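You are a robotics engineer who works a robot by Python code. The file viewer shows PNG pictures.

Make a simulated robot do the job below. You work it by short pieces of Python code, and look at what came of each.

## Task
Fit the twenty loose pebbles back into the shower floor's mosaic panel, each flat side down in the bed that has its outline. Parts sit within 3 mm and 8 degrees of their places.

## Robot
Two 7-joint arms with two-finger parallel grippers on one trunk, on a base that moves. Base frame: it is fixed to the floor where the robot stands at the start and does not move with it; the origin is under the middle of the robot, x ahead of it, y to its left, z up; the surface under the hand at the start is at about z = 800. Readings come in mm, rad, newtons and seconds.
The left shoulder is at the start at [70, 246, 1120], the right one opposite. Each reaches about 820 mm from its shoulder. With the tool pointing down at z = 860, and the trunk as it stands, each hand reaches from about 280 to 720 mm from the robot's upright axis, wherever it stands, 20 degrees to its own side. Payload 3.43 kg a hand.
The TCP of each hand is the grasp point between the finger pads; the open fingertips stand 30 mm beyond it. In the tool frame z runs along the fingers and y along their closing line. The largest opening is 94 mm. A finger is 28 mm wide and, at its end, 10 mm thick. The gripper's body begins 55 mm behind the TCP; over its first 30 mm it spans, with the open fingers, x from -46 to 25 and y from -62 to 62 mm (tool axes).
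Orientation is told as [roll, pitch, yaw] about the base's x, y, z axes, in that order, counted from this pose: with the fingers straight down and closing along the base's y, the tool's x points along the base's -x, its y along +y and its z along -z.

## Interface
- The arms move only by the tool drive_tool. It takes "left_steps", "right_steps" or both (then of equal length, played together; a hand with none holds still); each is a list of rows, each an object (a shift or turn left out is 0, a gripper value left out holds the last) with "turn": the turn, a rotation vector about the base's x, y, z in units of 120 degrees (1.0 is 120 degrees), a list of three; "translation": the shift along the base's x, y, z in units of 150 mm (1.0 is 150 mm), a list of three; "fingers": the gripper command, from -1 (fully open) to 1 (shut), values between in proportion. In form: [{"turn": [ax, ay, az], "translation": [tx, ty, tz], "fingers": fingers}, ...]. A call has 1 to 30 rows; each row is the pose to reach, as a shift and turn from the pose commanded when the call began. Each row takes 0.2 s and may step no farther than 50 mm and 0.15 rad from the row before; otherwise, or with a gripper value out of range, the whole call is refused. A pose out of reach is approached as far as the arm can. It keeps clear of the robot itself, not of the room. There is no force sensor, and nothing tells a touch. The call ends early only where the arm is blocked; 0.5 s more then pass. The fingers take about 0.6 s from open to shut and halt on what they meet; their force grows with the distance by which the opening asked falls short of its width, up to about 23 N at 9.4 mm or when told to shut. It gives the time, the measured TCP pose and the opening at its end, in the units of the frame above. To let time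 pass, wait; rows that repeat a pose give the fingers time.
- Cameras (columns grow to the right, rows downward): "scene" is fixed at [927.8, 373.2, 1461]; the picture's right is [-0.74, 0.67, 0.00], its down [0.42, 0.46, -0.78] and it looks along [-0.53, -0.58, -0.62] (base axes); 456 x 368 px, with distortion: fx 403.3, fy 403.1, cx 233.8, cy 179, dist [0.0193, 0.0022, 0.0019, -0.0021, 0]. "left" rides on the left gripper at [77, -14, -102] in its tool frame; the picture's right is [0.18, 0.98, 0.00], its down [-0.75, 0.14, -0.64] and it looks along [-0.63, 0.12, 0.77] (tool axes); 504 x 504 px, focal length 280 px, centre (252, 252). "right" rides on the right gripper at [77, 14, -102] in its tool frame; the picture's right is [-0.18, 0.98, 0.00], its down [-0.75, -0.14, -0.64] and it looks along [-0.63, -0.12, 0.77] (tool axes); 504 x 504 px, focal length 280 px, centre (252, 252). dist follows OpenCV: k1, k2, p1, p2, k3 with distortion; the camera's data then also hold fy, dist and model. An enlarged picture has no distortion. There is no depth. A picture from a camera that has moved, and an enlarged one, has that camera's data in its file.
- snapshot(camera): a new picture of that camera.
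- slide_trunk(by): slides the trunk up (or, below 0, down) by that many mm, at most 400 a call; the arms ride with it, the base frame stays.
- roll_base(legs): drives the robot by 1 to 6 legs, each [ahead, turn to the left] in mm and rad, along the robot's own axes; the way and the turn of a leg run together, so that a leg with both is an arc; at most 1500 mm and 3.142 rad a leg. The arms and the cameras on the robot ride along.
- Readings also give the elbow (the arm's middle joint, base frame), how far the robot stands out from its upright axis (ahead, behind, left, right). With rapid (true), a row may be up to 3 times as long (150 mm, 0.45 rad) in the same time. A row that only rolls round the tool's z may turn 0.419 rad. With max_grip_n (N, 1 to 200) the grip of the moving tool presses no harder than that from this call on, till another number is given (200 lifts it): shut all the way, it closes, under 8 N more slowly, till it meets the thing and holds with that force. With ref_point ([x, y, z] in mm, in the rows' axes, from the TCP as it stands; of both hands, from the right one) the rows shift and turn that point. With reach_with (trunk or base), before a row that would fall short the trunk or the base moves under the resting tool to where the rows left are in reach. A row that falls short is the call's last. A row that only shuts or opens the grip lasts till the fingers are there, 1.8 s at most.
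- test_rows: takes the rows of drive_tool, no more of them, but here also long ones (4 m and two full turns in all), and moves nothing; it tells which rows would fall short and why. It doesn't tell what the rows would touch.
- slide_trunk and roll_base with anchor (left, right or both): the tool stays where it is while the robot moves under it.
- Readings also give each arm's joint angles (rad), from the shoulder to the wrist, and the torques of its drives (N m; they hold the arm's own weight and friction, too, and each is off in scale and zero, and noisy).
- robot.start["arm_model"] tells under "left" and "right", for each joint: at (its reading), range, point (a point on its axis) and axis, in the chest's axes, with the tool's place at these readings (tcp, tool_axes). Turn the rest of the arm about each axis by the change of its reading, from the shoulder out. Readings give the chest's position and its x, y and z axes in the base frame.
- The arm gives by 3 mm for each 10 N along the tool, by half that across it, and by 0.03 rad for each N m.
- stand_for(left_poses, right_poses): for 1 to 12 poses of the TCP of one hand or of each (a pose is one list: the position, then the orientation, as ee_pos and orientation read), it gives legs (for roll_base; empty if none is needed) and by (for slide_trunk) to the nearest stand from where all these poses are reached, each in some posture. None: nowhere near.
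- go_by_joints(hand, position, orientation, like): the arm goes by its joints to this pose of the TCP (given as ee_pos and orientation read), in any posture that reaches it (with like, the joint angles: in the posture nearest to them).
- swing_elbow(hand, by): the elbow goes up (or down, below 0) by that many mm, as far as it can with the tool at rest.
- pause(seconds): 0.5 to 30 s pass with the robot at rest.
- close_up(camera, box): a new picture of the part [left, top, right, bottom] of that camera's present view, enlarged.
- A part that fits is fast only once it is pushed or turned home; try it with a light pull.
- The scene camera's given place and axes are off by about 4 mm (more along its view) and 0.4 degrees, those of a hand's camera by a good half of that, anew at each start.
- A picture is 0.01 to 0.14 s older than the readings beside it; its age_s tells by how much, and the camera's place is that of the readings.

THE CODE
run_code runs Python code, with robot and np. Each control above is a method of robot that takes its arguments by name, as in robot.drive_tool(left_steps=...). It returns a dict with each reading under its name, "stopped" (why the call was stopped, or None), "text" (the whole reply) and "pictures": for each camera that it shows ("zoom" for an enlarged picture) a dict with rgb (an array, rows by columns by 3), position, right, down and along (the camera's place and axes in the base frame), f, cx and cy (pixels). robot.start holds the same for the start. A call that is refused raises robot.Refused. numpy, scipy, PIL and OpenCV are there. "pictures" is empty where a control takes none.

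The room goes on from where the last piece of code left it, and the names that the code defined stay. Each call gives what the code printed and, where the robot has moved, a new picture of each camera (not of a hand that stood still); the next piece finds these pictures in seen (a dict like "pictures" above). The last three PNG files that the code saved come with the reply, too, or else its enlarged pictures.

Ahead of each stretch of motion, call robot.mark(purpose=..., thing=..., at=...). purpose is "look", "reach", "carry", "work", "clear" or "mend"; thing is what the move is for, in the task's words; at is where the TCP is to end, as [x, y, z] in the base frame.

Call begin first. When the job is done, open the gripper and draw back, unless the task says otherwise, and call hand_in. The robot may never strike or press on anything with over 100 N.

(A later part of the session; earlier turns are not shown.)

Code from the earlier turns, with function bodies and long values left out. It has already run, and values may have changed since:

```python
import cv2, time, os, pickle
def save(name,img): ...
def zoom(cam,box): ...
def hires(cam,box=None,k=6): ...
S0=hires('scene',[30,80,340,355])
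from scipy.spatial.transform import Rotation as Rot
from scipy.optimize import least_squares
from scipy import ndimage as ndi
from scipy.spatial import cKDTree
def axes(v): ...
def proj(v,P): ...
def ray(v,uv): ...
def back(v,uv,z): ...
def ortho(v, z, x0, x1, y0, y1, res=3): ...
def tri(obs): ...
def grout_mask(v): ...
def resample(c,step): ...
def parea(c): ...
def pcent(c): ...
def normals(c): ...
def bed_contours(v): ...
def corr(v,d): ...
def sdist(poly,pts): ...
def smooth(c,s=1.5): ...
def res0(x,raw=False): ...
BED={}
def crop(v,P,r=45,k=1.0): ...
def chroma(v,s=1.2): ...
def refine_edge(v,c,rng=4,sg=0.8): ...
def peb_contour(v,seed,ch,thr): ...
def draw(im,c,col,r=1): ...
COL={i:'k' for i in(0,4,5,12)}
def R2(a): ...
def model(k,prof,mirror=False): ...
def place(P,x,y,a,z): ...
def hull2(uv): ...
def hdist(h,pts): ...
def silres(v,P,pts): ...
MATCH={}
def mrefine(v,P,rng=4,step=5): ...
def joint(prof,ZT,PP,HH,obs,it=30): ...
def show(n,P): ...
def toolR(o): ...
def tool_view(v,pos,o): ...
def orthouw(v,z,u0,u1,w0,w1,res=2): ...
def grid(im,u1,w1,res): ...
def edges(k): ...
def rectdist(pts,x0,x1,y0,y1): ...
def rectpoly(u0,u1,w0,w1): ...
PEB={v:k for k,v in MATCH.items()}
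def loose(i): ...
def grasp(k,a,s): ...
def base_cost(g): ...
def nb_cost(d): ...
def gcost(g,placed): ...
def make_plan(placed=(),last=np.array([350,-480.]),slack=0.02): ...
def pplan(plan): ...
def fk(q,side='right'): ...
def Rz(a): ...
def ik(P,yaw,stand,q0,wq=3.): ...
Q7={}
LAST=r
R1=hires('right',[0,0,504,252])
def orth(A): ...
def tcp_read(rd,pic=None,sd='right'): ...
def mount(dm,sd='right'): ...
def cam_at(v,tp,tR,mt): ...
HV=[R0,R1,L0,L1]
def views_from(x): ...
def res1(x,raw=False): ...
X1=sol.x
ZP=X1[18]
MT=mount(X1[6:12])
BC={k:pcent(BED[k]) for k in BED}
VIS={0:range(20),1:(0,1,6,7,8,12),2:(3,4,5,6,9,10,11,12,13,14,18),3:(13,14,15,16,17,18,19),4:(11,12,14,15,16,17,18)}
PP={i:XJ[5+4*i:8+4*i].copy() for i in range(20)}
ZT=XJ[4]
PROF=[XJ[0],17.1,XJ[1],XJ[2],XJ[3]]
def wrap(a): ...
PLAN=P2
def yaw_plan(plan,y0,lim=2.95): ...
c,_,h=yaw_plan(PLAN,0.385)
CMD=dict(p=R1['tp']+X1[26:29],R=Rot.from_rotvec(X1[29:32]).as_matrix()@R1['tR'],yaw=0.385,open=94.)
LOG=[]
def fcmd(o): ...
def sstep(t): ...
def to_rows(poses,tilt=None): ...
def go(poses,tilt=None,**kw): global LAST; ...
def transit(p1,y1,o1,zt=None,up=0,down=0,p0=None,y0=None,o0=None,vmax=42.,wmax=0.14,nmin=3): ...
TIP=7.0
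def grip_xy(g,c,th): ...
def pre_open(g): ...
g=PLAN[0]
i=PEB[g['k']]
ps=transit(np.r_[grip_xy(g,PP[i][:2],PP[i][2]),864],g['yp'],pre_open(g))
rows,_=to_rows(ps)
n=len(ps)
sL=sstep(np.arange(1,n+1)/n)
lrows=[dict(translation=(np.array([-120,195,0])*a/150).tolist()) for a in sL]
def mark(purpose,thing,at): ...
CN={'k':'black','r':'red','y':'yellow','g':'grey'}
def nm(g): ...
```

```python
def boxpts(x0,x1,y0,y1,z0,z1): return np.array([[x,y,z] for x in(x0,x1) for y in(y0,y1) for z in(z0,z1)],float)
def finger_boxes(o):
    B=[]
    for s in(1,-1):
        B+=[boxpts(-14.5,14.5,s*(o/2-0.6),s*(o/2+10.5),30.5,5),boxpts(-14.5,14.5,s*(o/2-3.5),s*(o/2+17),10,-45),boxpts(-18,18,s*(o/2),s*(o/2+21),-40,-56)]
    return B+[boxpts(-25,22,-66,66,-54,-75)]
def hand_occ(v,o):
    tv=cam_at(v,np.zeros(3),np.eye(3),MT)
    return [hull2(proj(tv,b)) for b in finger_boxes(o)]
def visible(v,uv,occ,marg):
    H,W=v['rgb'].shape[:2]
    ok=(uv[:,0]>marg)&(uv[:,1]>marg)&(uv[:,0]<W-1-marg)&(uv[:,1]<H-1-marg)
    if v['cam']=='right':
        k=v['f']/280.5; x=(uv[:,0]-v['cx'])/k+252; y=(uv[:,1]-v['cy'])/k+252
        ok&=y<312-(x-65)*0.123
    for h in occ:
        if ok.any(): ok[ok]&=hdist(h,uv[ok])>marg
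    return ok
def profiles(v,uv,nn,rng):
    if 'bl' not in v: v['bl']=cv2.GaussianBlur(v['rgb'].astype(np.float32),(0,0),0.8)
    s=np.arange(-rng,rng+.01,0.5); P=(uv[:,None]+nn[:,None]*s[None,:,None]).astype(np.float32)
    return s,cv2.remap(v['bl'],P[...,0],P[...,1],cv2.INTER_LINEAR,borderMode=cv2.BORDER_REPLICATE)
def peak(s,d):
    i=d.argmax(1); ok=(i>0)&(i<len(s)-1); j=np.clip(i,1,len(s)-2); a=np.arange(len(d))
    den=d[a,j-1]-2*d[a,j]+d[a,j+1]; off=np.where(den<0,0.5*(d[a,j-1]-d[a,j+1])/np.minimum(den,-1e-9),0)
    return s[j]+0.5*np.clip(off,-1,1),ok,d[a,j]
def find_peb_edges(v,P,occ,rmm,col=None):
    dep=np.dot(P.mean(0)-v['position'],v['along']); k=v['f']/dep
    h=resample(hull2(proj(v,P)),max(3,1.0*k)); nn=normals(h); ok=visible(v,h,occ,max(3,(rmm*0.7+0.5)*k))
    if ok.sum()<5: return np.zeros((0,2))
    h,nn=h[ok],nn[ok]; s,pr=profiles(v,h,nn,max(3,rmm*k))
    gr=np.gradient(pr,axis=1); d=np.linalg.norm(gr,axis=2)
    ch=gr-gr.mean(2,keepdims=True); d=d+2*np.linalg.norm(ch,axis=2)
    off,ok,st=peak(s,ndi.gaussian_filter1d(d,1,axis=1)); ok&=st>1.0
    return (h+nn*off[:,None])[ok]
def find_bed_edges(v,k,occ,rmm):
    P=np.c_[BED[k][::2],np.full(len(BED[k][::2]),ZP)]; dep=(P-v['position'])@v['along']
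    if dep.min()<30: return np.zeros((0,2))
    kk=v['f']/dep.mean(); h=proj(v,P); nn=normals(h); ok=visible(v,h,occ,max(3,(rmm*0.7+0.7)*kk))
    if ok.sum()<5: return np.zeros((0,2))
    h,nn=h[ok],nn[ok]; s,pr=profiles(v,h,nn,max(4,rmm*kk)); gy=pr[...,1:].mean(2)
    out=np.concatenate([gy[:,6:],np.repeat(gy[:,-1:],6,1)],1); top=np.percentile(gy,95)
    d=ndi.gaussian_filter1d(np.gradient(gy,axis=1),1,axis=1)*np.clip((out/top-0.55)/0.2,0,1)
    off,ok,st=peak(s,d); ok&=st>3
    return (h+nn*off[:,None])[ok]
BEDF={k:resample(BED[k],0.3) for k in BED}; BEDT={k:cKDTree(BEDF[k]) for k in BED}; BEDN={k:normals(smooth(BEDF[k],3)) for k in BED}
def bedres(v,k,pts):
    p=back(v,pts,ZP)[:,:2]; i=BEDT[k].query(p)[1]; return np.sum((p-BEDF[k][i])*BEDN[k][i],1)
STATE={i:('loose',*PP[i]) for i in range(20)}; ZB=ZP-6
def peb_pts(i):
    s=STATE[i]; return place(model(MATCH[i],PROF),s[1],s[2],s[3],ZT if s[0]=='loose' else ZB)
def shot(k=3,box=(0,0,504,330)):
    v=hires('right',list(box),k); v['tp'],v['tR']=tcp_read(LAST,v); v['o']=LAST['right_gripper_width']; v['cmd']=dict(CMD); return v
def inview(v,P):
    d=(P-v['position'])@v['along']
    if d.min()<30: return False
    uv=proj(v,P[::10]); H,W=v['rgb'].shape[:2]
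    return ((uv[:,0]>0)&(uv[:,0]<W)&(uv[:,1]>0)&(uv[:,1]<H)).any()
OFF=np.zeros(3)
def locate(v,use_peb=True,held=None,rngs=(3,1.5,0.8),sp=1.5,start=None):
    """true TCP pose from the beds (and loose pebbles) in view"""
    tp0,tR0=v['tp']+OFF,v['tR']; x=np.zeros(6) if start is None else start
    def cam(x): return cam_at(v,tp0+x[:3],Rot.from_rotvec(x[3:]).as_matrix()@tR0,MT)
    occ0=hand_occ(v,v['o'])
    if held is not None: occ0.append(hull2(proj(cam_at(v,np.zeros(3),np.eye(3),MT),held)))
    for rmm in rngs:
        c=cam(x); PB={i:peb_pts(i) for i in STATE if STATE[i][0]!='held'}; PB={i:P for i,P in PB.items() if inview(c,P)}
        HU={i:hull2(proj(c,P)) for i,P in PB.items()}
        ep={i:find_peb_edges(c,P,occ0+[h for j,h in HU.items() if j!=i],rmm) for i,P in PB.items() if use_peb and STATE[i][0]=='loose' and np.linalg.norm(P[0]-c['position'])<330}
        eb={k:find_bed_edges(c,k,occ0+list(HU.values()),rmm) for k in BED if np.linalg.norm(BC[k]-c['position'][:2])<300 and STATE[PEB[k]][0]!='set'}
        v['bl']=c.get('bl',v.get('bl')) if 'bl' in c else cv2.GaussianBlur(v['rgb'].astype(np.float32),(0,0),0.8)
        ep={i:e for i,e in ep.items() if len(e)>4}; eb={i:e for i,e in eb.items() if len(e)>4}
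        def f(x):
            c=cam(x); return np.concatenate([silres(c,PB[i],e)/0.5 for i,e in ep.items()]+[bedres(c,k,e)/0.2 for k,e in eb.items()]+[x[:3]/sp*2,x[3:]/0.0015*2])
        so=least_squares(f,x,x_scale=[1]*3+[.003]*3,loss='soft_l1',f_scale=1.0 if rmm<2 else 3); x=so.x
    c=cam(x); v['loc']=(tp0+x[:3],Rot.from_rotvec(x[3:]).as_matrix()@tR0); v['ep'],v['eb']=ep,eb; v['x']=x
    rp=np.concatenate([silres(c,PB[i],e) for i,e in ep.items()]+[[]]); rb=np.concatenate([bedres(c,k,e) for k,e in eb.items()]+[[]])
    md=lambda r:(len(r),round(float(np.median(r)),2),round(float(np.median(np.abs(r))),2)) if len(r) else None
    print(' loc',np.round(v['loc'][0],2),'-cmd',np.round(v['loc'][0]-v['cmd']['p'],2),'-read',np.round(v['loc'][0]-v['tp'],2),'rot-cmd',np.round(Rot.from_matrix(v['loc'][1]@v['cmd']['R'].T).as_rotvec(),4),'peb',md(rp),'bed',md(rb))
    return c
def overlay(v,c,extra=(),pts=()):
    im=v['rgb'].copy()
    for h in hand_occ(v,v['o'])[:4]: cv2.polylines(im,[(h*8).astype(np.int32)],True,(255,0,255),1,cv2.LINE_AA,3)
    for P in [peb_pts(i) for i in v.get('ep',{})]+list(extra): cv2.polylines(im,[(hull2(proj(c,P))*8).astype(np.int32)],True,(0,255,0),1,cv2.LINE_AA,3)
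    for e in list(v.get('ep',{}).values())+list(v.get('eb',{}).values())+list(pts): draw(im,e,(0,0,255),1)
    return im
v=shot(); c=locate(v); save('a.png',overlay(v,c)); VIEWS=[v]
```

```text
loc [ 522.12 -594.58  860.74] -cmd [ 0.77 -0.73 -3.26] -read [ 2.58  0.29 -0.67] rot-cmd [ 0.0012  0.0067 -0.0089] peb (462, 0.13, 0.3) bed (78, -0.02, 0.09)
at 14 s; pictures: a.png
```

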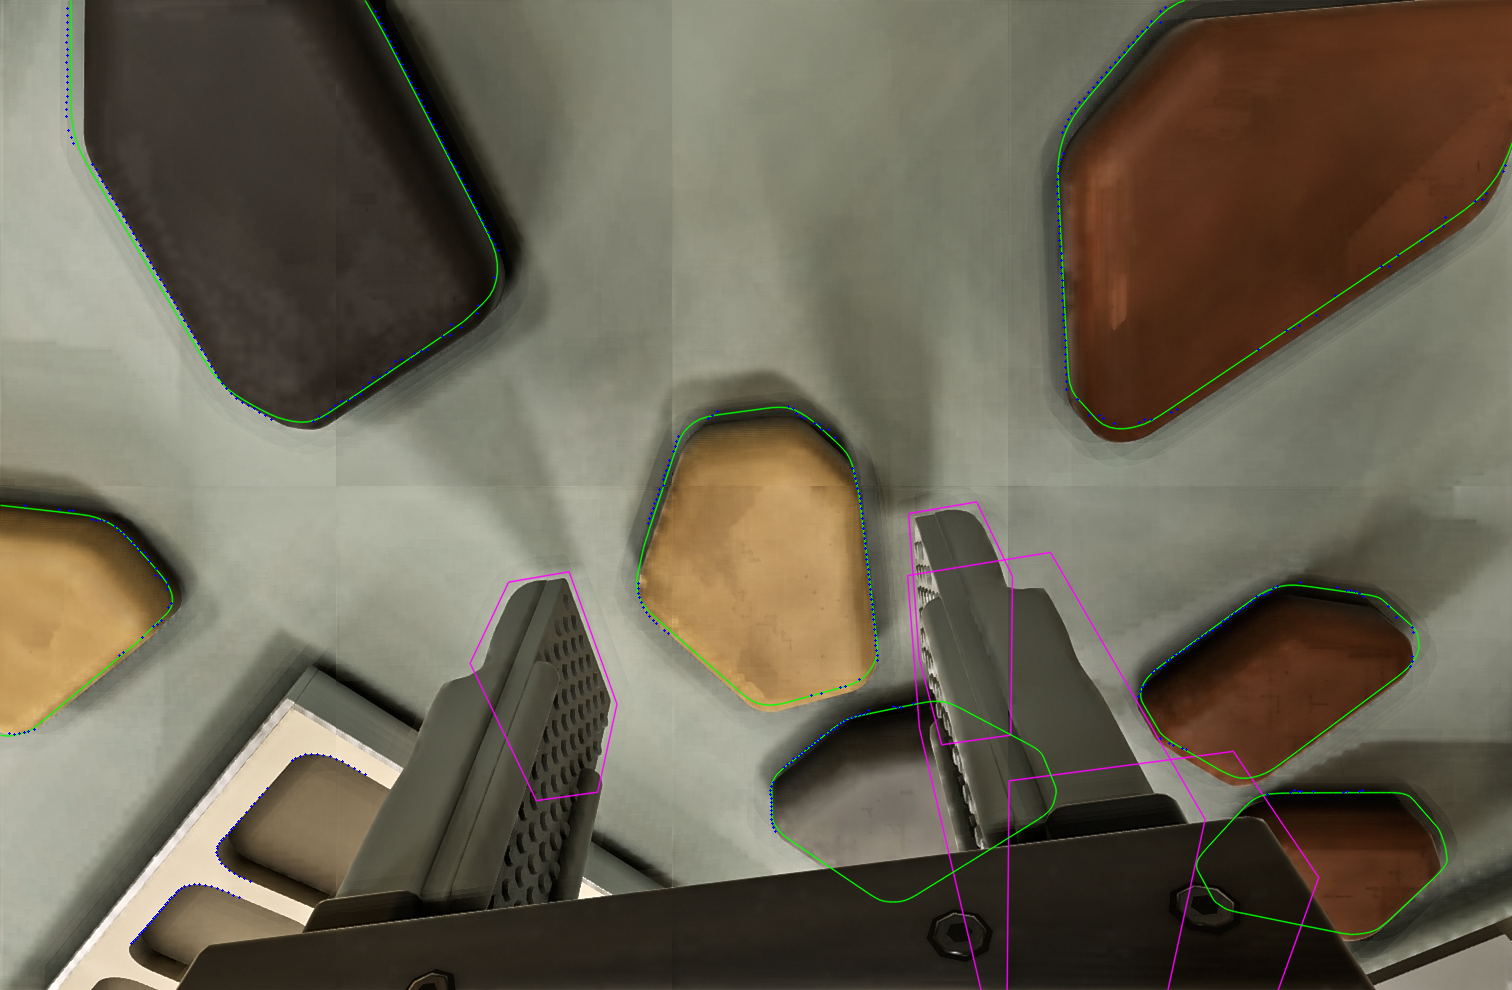

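```python
im=cv2.GaussianBlur(v['rgb'].astype(np.float32),(0,0),1.0); lg=np.log(im+6)
a=lg[...,0]-lg[...,1]; b=lg[...,1]-lg[...,2]
save('a.png',np.clip(128+a*900,0,255)); 
V6=hires('right',[168,100,336,268],6); save('b.png',255*(V6['rgb']/255.)**0.6)
save('c.png',255*(v['rgb']/255.)**0.5)
```

```text
at 14 s; pictures: a.png, b.png, c.png
```

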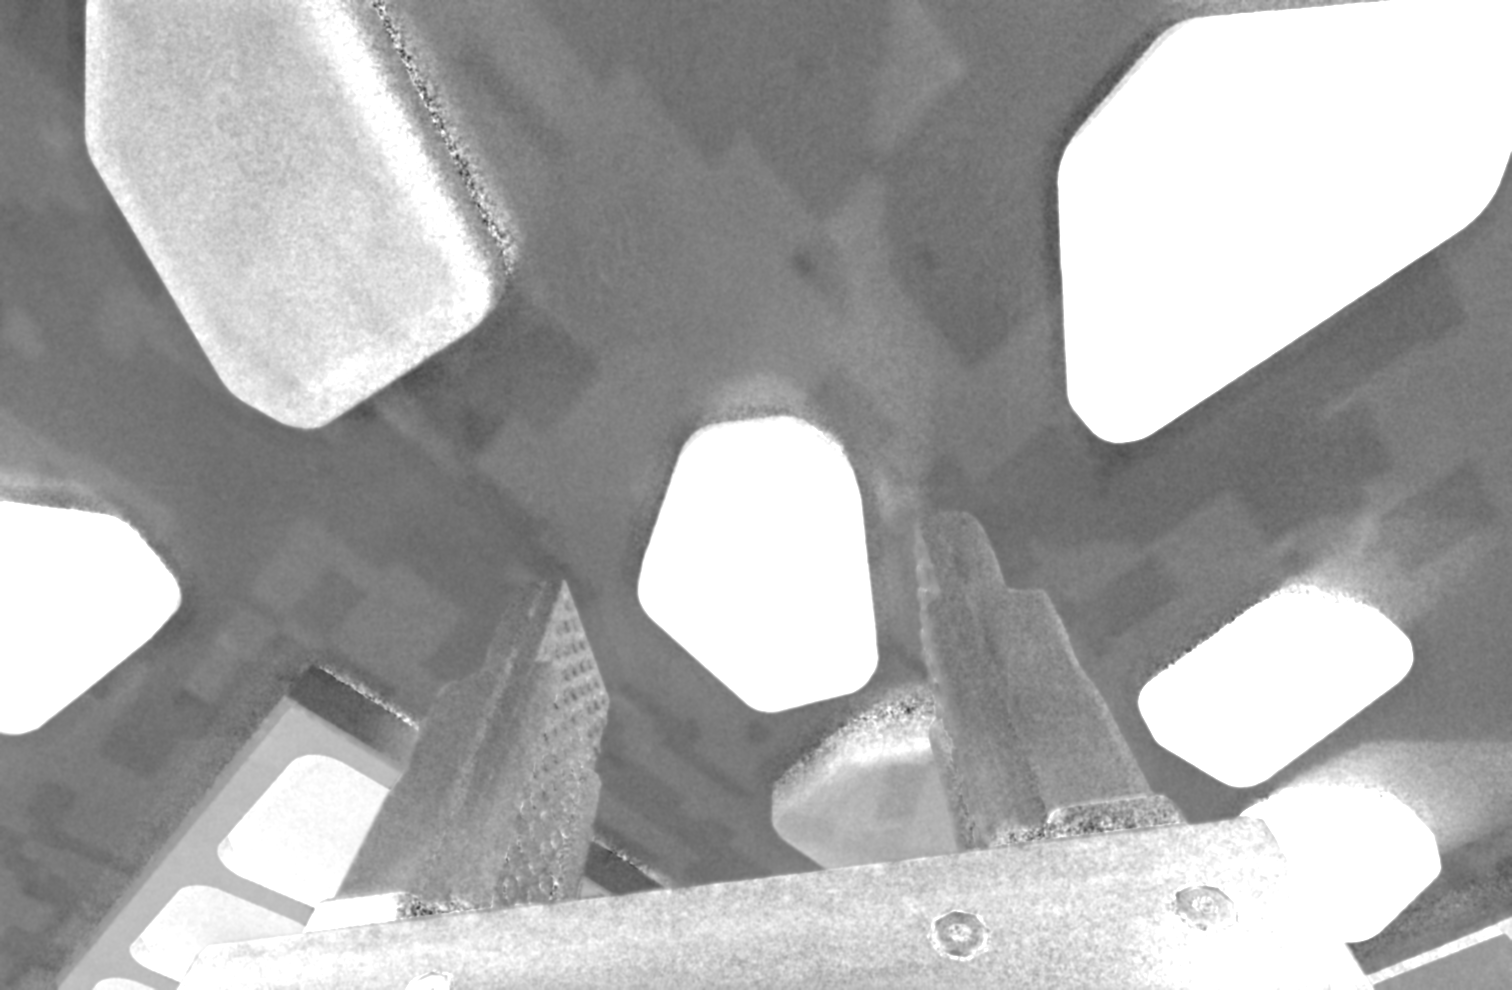

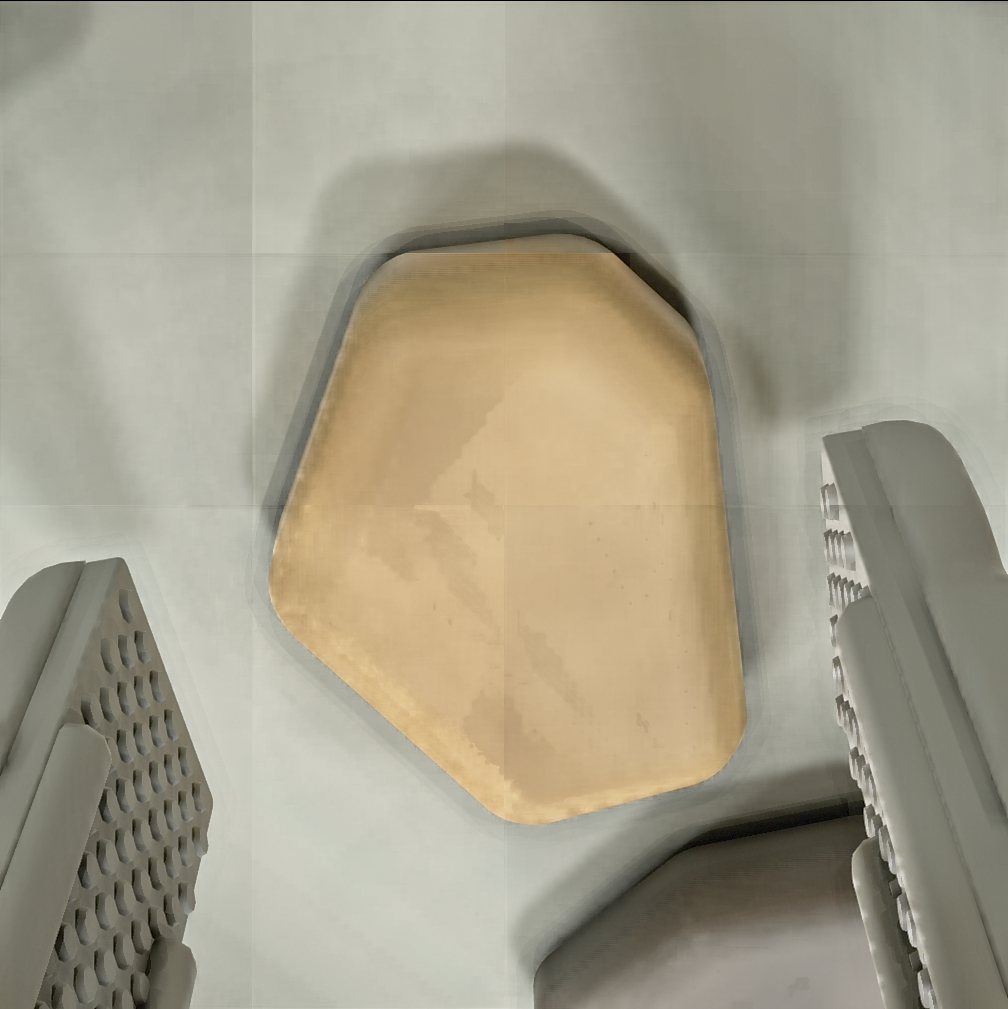

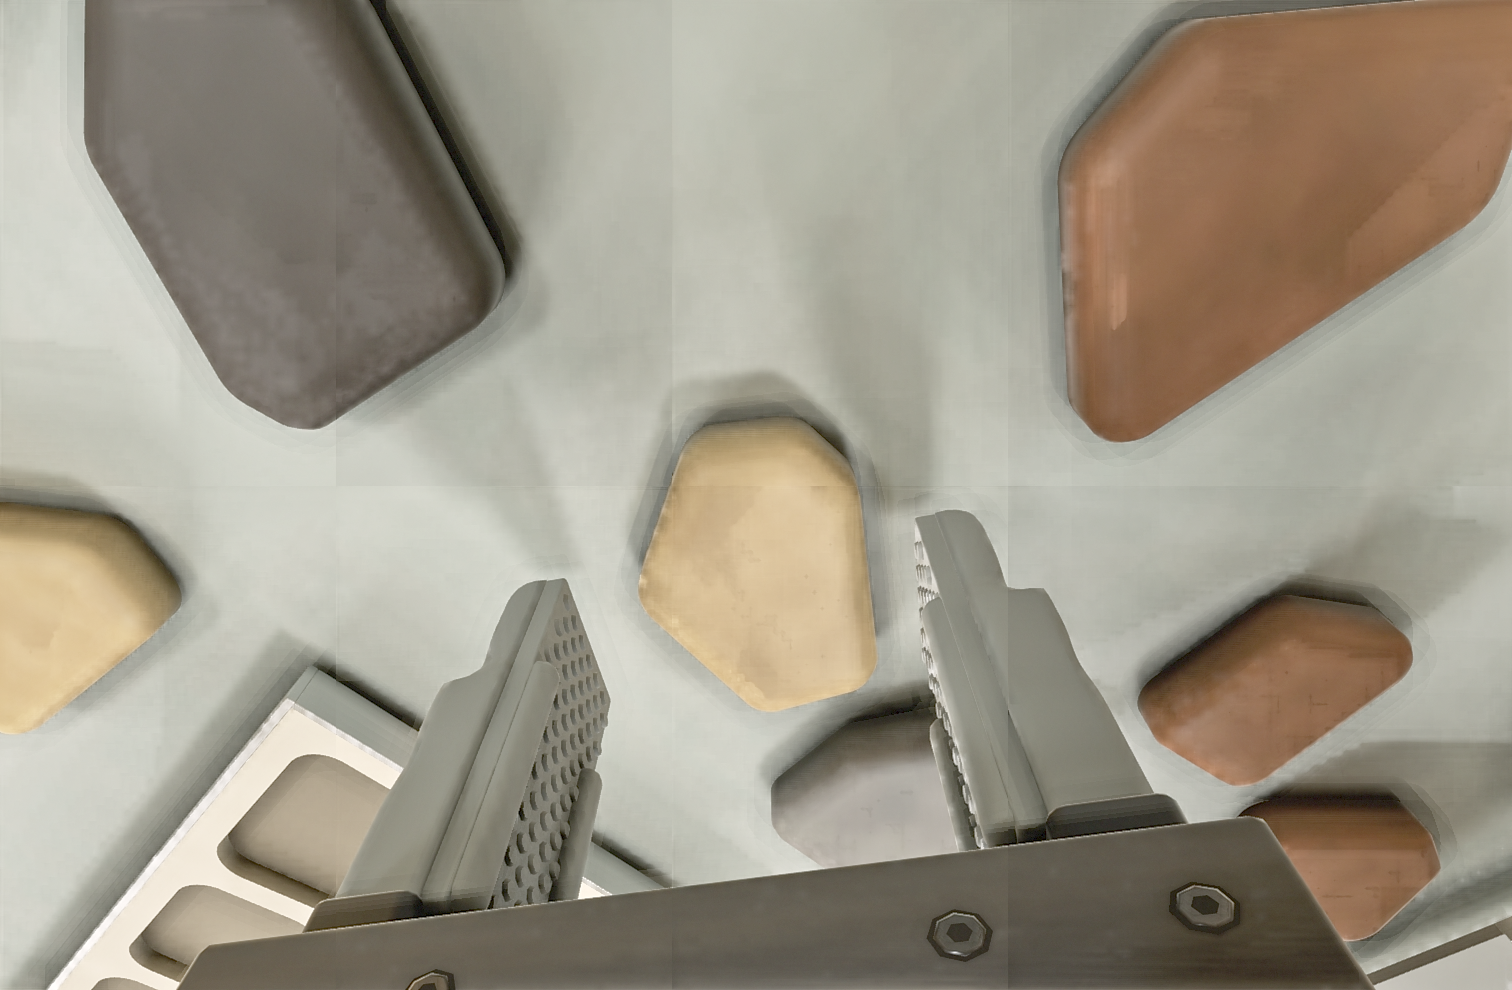

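```python
def find_peb_edges(v,P,occ,rmm,col=None,step=1.0):
    dep=np.dot(P.mean(0)-v['position'],v['along']); k=v['f']/dep
    h=resample(hull2(proj(v,P)),max(3,step*k)); nn=normals(h); ok=visible(v,h,occ,max(3,(rmm*0.7+0.5)*k))
    if ok.sum()<5: return np.zeros((0,2))
    h,nn=h[ok],nn[ok]; tt=np.stack([-nn[:,1],nn[:,0]],1); rr=max(4,rmm*k)
    s=profiles(v,h,nn,rr)[0]; pr=np.mean([profiles(v,h+tt*a,nn,rr)[1] for a in(-1.5,0,1.5)],0)
    lg=np.log(pr+10); G=lambda a:np.gradient(a,axis=1)
    d=np.sqrt((10*G(lg[...,0]-lg[...,1]))**2+(4*G(lg[...,1]-lg[...,2]))**2+G(lg.mean(2))**2)*np.clip(pr.mean(2)/25,0,1)
    off,ok,st=peak(s,ndi.gaussian_filter1d(d,1,axis=1)); ok&=st>0.04
    lin=np.linalg.norm(G(pr),axis=2)*np.exp(-0.5*((s[None]-off[:,None])/1.5)**2)
    off,ok2,_=peak(s,lin)
    return (h+nn*off[:,None])[ok&ok2]
for vv in [S0]+HV: vv['bl']=cv2.GaussianBlur(vv['rgb'].astype(np.float32),(0,0),0.8)
VS=views_from(X1)
c=locate(v,rngs=(4,2,1.2))
def getobs(rmm):
    obs={i:[(VS[j],find_peb_edges(VS[j],peb_pts(i),[],rmm,step=2)) for j in VIS if i in VIS[j]] for i in range(20)}
    for i,e in v['ep'].items(): obs[i].append((c,e))
    return obs
for rmm in(2,1.2):
    obs=getobs(rmm); x,rm=joint(PROF,ZT,PP,[17.1]*20,obs)
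    PP={i:x[5+4*i:8+4*i].copy() for i in range(20)}; ZT=x[4]; PROF=[x[0],np.median(x[8::4]),*x[1:4]]; STATE={i:('loose',*PP[i]) for i in range(20)}
    print(np.round(PROF,2),ZT,ZP-ZT,np.round(rm,2),np.round(x[8::4],1)); c=locate(v,rngs=(2,1.2),start=v['x'])
save('a.png',overlay(v,c))
```

```text
loc [ 523.44 -595.9   861.28] -cmd [ 2.09 -2.06 -2.72] -read [ 3.9  -1.04 -0.13] rot-cmd [ 0.0018  0.007  -0.0009] peb (699, 0.06, 0.1) bed (88, 0.03, 0.05)
[ 0.93 16.46  9.22  4.6   1.65] 802.371269430914 14.283863675035263 [0.15 0.11 0.18 0.1  0.11 0.07 0.11 0.09 0.07 0.1  0.09 0.09 0.1  0.07 0.11 0.14 0.15 0.08 0.12 0.08] [16.2 16.2 16.5 16.5 16.2 16.5 16.6 16.3 16.4 16.9 16.8 16.5 16.4 16.5 16.6 16.4 16.6 16.8 16.1 16.2]
 loc [ 523.41 -595.84  861.27] -cmd [ 2.07 -2.   -2.73] -read [ 3.87 -0.97 -0.14] rot-cmd [ 0.0015  0.0067 -0.0009] peb (736, 0.05, 0.08) bed (88, 0.02, 0.05)
[ 0.93 16.17  8.55  4.33  1.57] 802.4284155903921 14.226717515557198 [0.14 0.11 0.18 0.09 0.12 0.07 0.1  0.08 0.07 0.11 0.1  0.09 0.1  0.07 0.11 0.13 0.14 0.07 0.13 0.07] [15.9 16.  16.2 16.2 16.  16.2 16.3 16.  16.1 16.5 16.5 16.2 16.  16.2 16.3 16.  16.2 16.5 15.8 15.9]
 loc [ 523.4  -595.81  861.26] -cmd [ 2.06 -1.97 -2.74] -read [ 3.86 -0.94 -0.15] rot-cmd [ 0.0014  0.0066 -0.001 ] peb (738, 0.04, 0.08) bed (88, 0.02, 0.05)
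at 14 s; pictures: a.png
```

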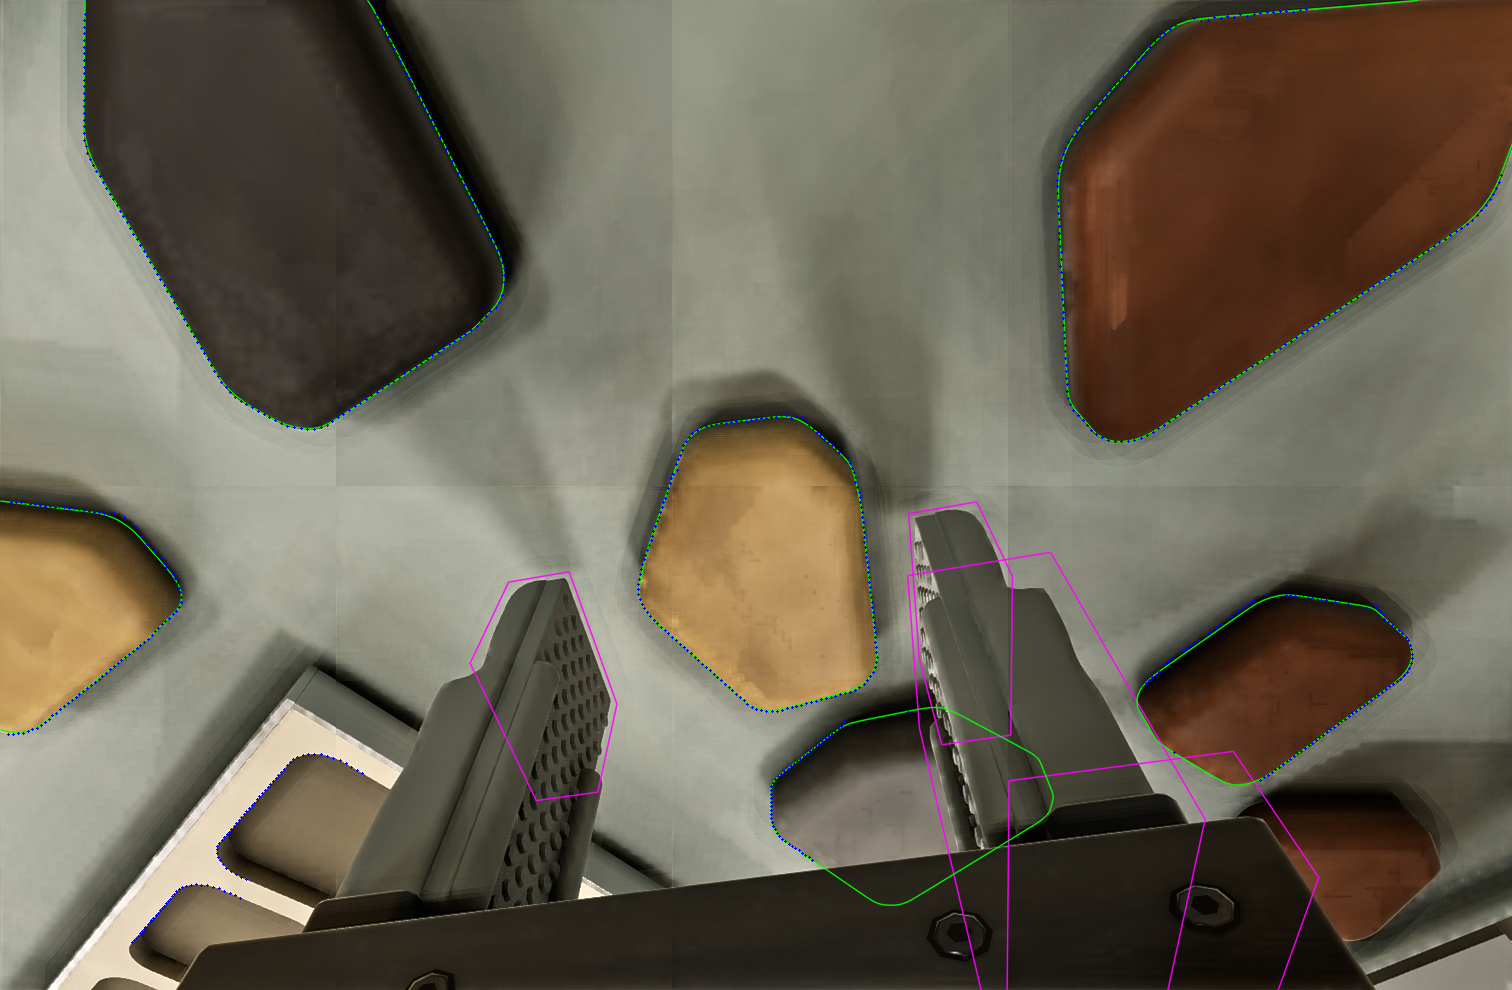

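```python
def beta_res(vv,P,pts):
    h=hull2(proj(vv,P)); e=np.roll(h,-1,0)-h; l=np.linalg.norm(e,axis=1); k=l>1e-6; n=np.stack([e[k,1],-e[k,0]],1)/l[k,None]
    D=pts@n.T-np.sum(h[k]*n,1); j=D.argmax(1); nn=n[j]; t=np.stack([-nn[:,1],nn[:,0]],1)
    Nn=np.cross(ray(vv,pts),ray(vv,pts+t)); Nn/=np.linalg.norm(Nn,axis=1)[:,None]; Nn*=np.sign(np.sum(Nn*(ray(vv,pts+nn)-ray(vv,pts)),1))[:,None]
    return np.degrees(np.arcsin(Nn[:,2])),-(((P-vv['position'])@Nn.T).max(0))
B_=[];R_=[];V_=[]
for i in range(20):
    for vv,p in obs[i]:
        b,r_=beta_res(vv,peb_pts(i),p); B_+=list(b);R_+=list(r_);V_+=[0 if vv is VS[0] else 2 if vv['f']<1000 else 1]*len(b)
B_,R_,V_=map(np.array,(B_,R_,V_))
for b in range(-60,60,6):
    print(b,[ (int(m.sum()),round(float(np.median(R_[m])),2) if m.sum() else None) for m in [(B_>=b)&(B_<b+6)&(V_==j) for j in range(3)]])
```

```text
-60 [(142, -0.01), (0, None), (0, None)]
-54 [(78, 0.05), (0, None), (0, None)]
-48 [(57, 0.07), (38, 0.03), (1, 0.75)]
-42 [(98, -0.06), (33, 0.06), (50, 0.66)]
-36 [(119, -0.04), (96, 0.01), (25, -0.15)]
-30 [(66, -0.05), (257, -0.04), (23, 0.12)]
-24 [(58, -0.02), (274, -0.03), (27, -0.02)]
-18 [(27, -0.13), (197, -0.02), (126, 0.02)]
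-12 [(35, 0.05), (187, 0.06), (15, 0.16)]
-6 [(96, -0.08), (244, -0.1), (56, -0.03)]
0 [(136, 0.09), (242, 0.1), (124, 0.06)]
6 [(35, -0.1), (211, 0.04), (7, 0.06)]
12 [(27, -0.21), (228, -0.05), (6, 0.09)]
18 [(60, -0.08), (276, -0.06), (19, 0.06)]
24 [(33, -0.04), (233, -0.04), (110, 0.0)]
30 [(62, 0.02), (198, 0.08), (79, 0.05)]
36 [(131, 0.03), (125, 0.03), (25, 0.24)]
42 [(135, 0.06), (62, -0.17), (4, 0.35)]
48 [(60, -0.14), (3, 0.19), (39, 0.07)]
54 [(149, -0.09), (0, None), (0, None)]
at 14 s; pictures: none, as the robot has not moved
```

```python
def yaw_of(Rm): return np.arctan2(-Rm[1,0],-Rm[0,0])
def descend_grip(g,v,tip=TIP,shift=0.):
    i=PEB[g['k']]; tp,tR=v['loc']; st=STATE[i]
    tgt=np.r_[grip_xy(g,st[1:3],st[3]),ZT+tip]; tipnow=tp+tR@[0,0,30]
    dy=wrap(g['a']+st[3]-np.pi/2+g['f']*np.pi-yaw_of(tR)); d=tgt-tipnow
    p0=CMD['p'].copy(); y=CMD['yaw']+dy; o=CMD['open']
    ps=[(p0+d*[1,1,.35],y,o),(p0+d*[1,1,.8],y,o),(p0+d,y,o),(p0+d,y,max(0,g['W']-12))]
    print(' down by',np.round(d,2),round(dy,4)); mark('reach',nm(g),p0+d)
    return go(ps)
r=descend_grip(g,v)
v=shot(); STATE[6]=('held',); c=locate(v,held=None,rngs=(4,2,1.2)); VIEWS.append(v)
save('a.png',overlay(v,c,[place(model(5,PROF),*PP[6],ZT)]))
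```

```text
down by [ -1.88   1.93 -21.84] -0.0022
t 15.2 rows 4 stopped None read-cmd [ 0.6 -0.8 -0.1] ori [0.004, -0.006, 2.388] w 44.5 q [ 2.46  2.31  0.71  1.59 -1.57 -1.79 -1.89] elbow [ 193. -548. 1078.] chest z 1233.8
 loc [ 521.92 -594.69  841.82] -cmd [ 2.45 -2.78 -0.34] -read [ 2.87 -0.9  -0.43] rot-cmd [0.0005 0.0056 0.0014] peb (448, 0.09, 0.12) bed (59, 0.05, 0.05)
at 15 s; pictures: scene, right, a.png
```

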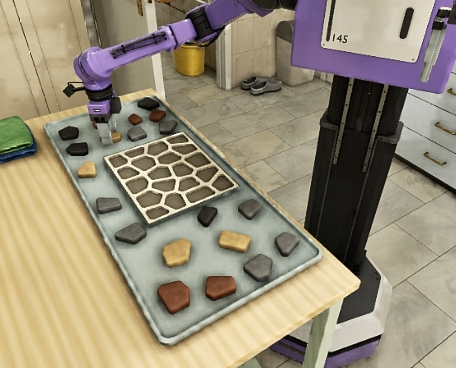

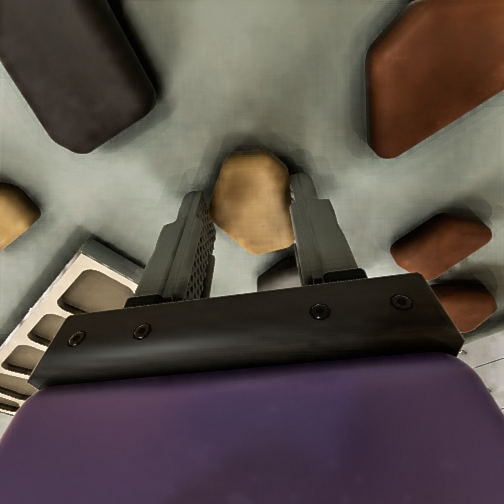

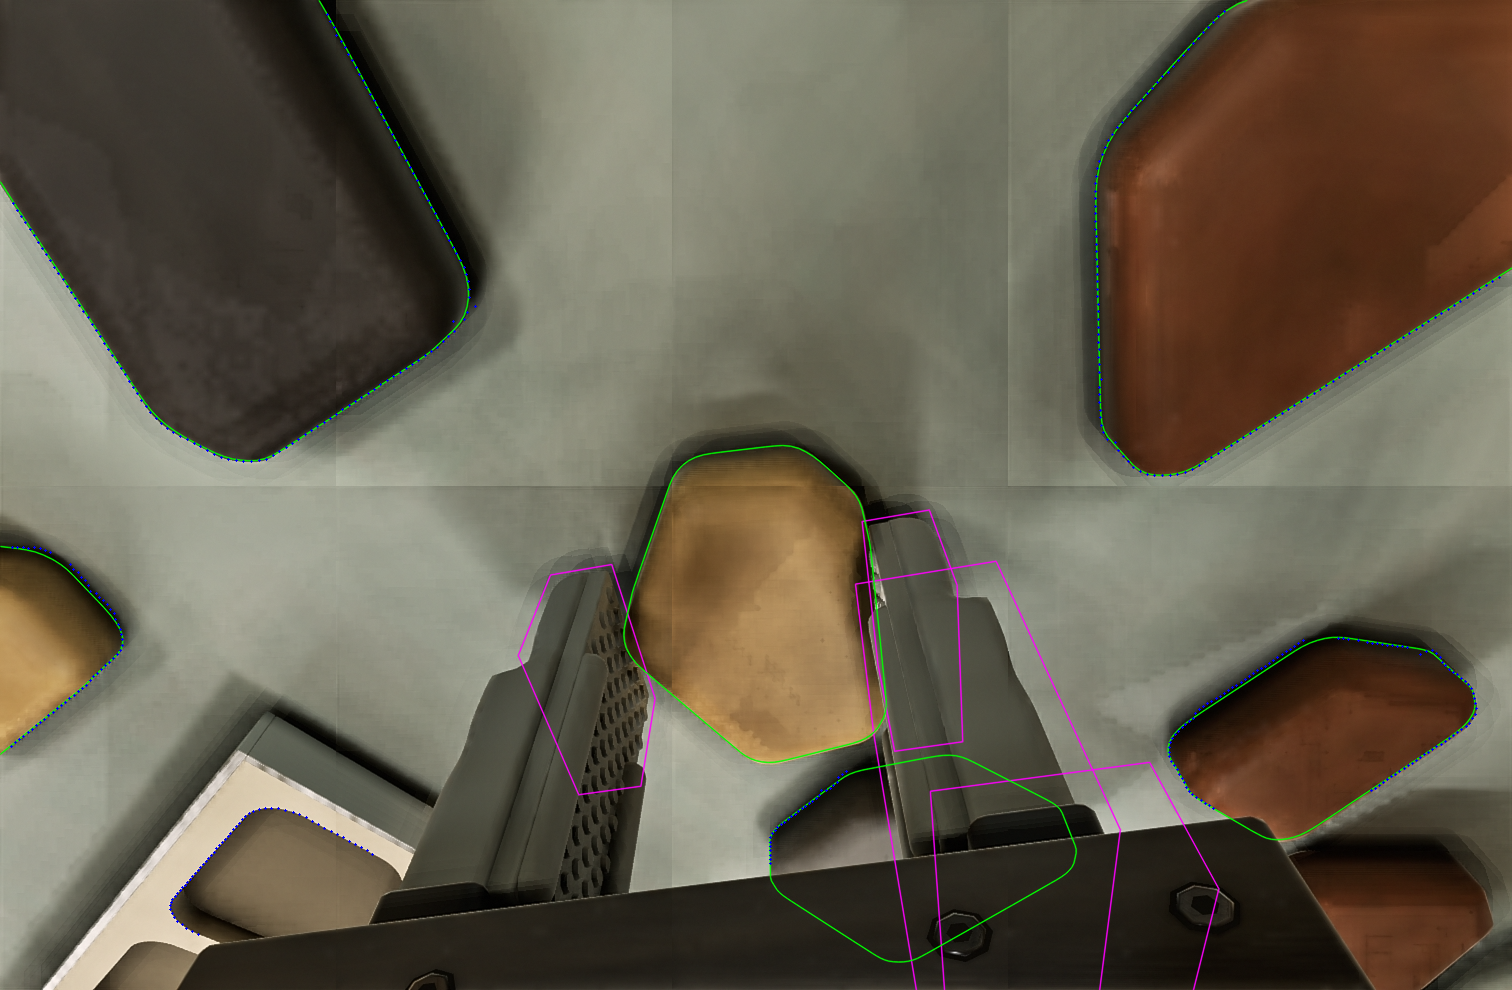

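```python
def hand_pts(H): return model(H['k'],PROF)@H['R'].T+H['t']
def fit_held(v,H,rngs=(3,1.5,0.8),sz=0.3,st=0.01,sxy=3.,show_=True):
    """pose of the held pebble in the tool frame; priors: its height and tilt as last known"""
    tv=cam_at(v,np.zeros(3),np.eye(3),MT); occ=hand_occ(v,v['o']); M=model(H['k'],PROF); cen=np.array([0,0,8.])
    def pose(x):
        Rm=Rot.from_rotvec(x[3:]).as_matrix()@H['R']; return Rm,H['t']+H['R']@cen-Rm@cen+x[:3]
    def pts(x): Rm,t=pose(x); return M@Rm.T+t
    x=np.zeros(6); sig=np.array([sxy,sxy,sz,st,st,0.1])
    for rmm in rngs:
        e=find_peb_edges(tv,pts(x),occ,rmm,step=0.7)
        so=least_squares(lambda x:np.r_[silres(tv,pts(x),e)/0.3,x/sig],x,x_scale=[1]*3+[.03]*3,loss='soft_l1' if rmm>2 else 'cauchy',f_scale=1.5); x=so.x
    r=silres(tv,pts(x),e); Rm,t=pose(x); v['eh']=e
    print(' held: moved',np.round(x[:3],2),np.round(x[3:],3),'n',len(e),'res',round(float(np.median(r)),2),round(float(np.median(np.abs(r))),2),round(float(np.mean(np.abs(r)>0.4)),2),'tip above bottom',round(t[2]-30,2))
    return dict(k=H['k'],R=Rm,t=t)
def held_from_world(k,st,z,tp,tR): return dict(k=k,R=tR.T@Rz(st[2]),t=tR.T@(np.r_[st[0],st[1],z]-tp))
def w_pts(v,H): tp,tR=v['loc']; return hand_pts(H)@tR.T+tp
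H0=held_from_world(5,PP[6],ZT,*v['loc'])
H=fit_held(v,H0,sz=0.05,st=0.002); Hf=fit_held(v,H,sz=5,st=0.002); Hf=fit_held(v,H,sz=5,st=0.2)
mark('carry',nm(g),np.r_[BC[5],852])
p0=CMD['p'].copy(); r=go([(p0+[0,0,dz],CMD['yaw'],CMD['open']) for dz in(8,22,36)])
v=shot(); H1=fit_held(v,H,sz=0.3,st=0.05); Hf=fit_held(v,H,sz=5,st=0.2); c=locate(v,held=hand_pts(H1),rngs=(4,2,1.2)); VIEWS.append(v)
save('a.png',overlay(v,c,[w_pts(v,H1)],[v['eh']]))
```

```text
held: moved [-0.03  0.14 -0.02] [-0.    -0.021 -0.005] n 156 res 0.02 0.08 0.03 tip above bottom 9.39
 held: moved [ 0.1   0.05 -0.23] [-0.     0.001 -0.003] n 156 res 0.0 0.08 0.03 tip above bottom 9.16
 held: moved [ 0.26  0.06 -0.64] [-0.016  0.015 -0.004] n 155 res 0.0 0.05 0.03 tip above bottom 8.75
t 16.5 rows 3 stopped None read-cmd [ 0.6 -1.  -1.1] ori [0.003, -0.003, 2.385] w 44.5 q [ 2.41  2.29  0.8   1.66 -1.49 -1.88 -1.82] elbow [ 189. -555. 1091.] chest z 1235.4
 held: moved [ 0.11  0.01 -0.22] [-0.01   0.002 -0.003] n 157 res 0.02 0.06 0.0 tip above bottom 9.17
 held: moved [ 0.18  0.03 -0.42] [-0.014  0.007 -0.004] n 157 res 0.0 0.06 0.0 tip above bottom 8.97
 loc [ 522.59 -594.4   877.72] -cmd [ 3.12 -2.49 -0.44] -read [ 2.82 -1.09  0.25] rot-cmd [-0.0007  0.0034  0.0002] peb (698, 0.02, 0.1) bed (135, 0.02, 0.06)
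at 16 s; pictures: scene, right, a.png
```

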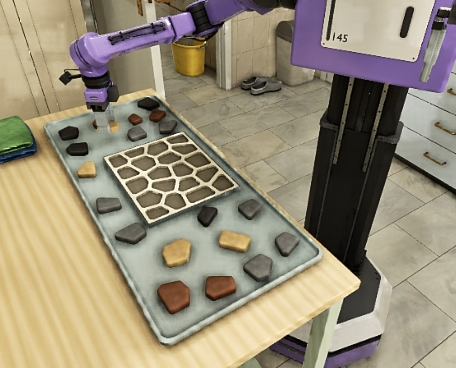

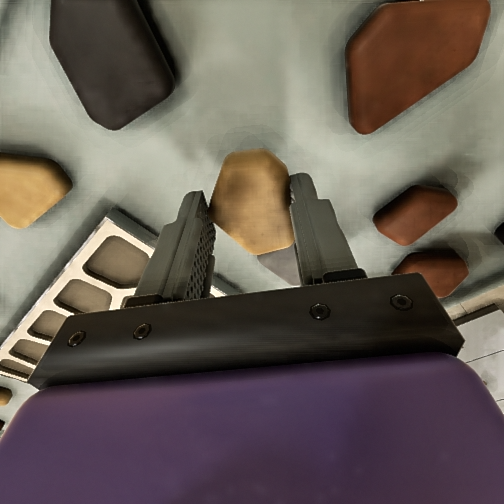

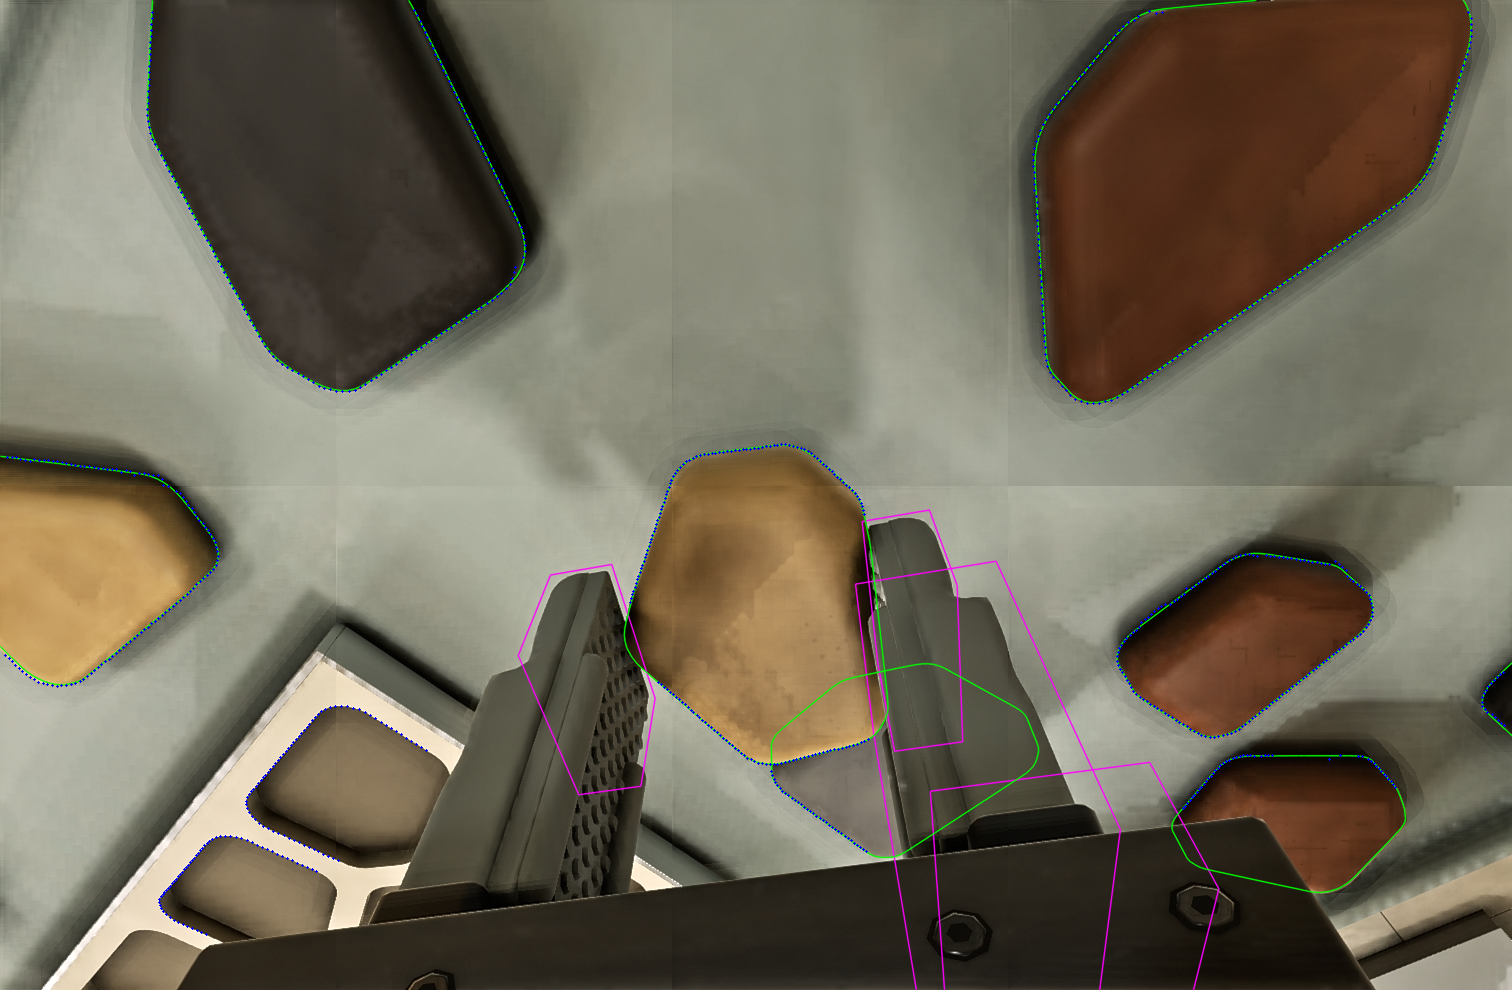

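```python
OFF=np.array([2.9,-1.,-0.1]); DC=np.array([2.8,-2.6,-0.4]); H=H1
def place_pose(g,H,zb,bias=(0,0)):
    Rw=toolR([0,0,g['yb']])@H['R']; y=g['yb']-np.arctan2(Rw[1,0]-Rw[0,1],Rw[0,0]+Rw[1,1])
    return np.r_[BC[g['k']]+bias,zb]-toolR([0,0,y])@H['t'],y
def peb_err(v,H,k):
    tp,tR=v['loc']; Rw=tR@H['R']; t=tp+tR@H['t']; a=np.arctan2(Rw[1,0]-Rw[0,1],Rw[0,0]+Rw[1,1])
    print(' pebble vs bed: xy',np.round(t[:2]-BC[k],2),'deg',round(np.degrees(a),2),'bottom over rim',round(t[2]-ZP,2),'tilt',np.round(Rw[:2,2],3))
    return t,a
pt,y=place_pose(g,H,ZP+7); ps=transit(pt-DC,y,CMD['open'],zt=886,down=2)
print(robot.test_rows(right_steps=to_rows(ps)[0])['text'])
r=go(ps)
v=shot(); H1=fit_held(v,H,sz=0.3,st=0.03); c=locate(v,held=hand_pts(H1),rngs=(4,2,1.0)); VIEWS.append(v); peb_err(v,H1,5)
save('a.png',overlay(v,c,[w_pts(v,H1)],[v['eh']]))
```

```text
every row is in reach
t 20.2 rows 13 stopped None read-cmd [-0.8 -1.3  1.7] ori [0.001, -0.001, 1.262] w 44.5 q [ 2.04  0.98  0.43  1.96 -1.35 -0.92  0.21] elbow [ 435. -457. 1290.] chest z 1233.6
 held: moved [ 0.34  0.09 -0.63] [0.005 0.014 0.001] n 154 res 0.01 0.06 0.02 tip above bottom 8.54
 loc [ 545.84 -244.57  863.  ] -cmd [ 0.02 -1.05 -0.22] -read [ 1.03  0.53 -1.6 ] rot-cmd [ 0.0006 -0.0008 -0.0021] peb (207, 0.08, 0.13) bed (716, 0.04, 0.05)
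 pebble vs bed: xy [-2.92  1.16] deg -0.16 bottom over rim 7.81 tilt [ 0.001 -0.003]
at 20 s; pictures: scene, right, a.png
```

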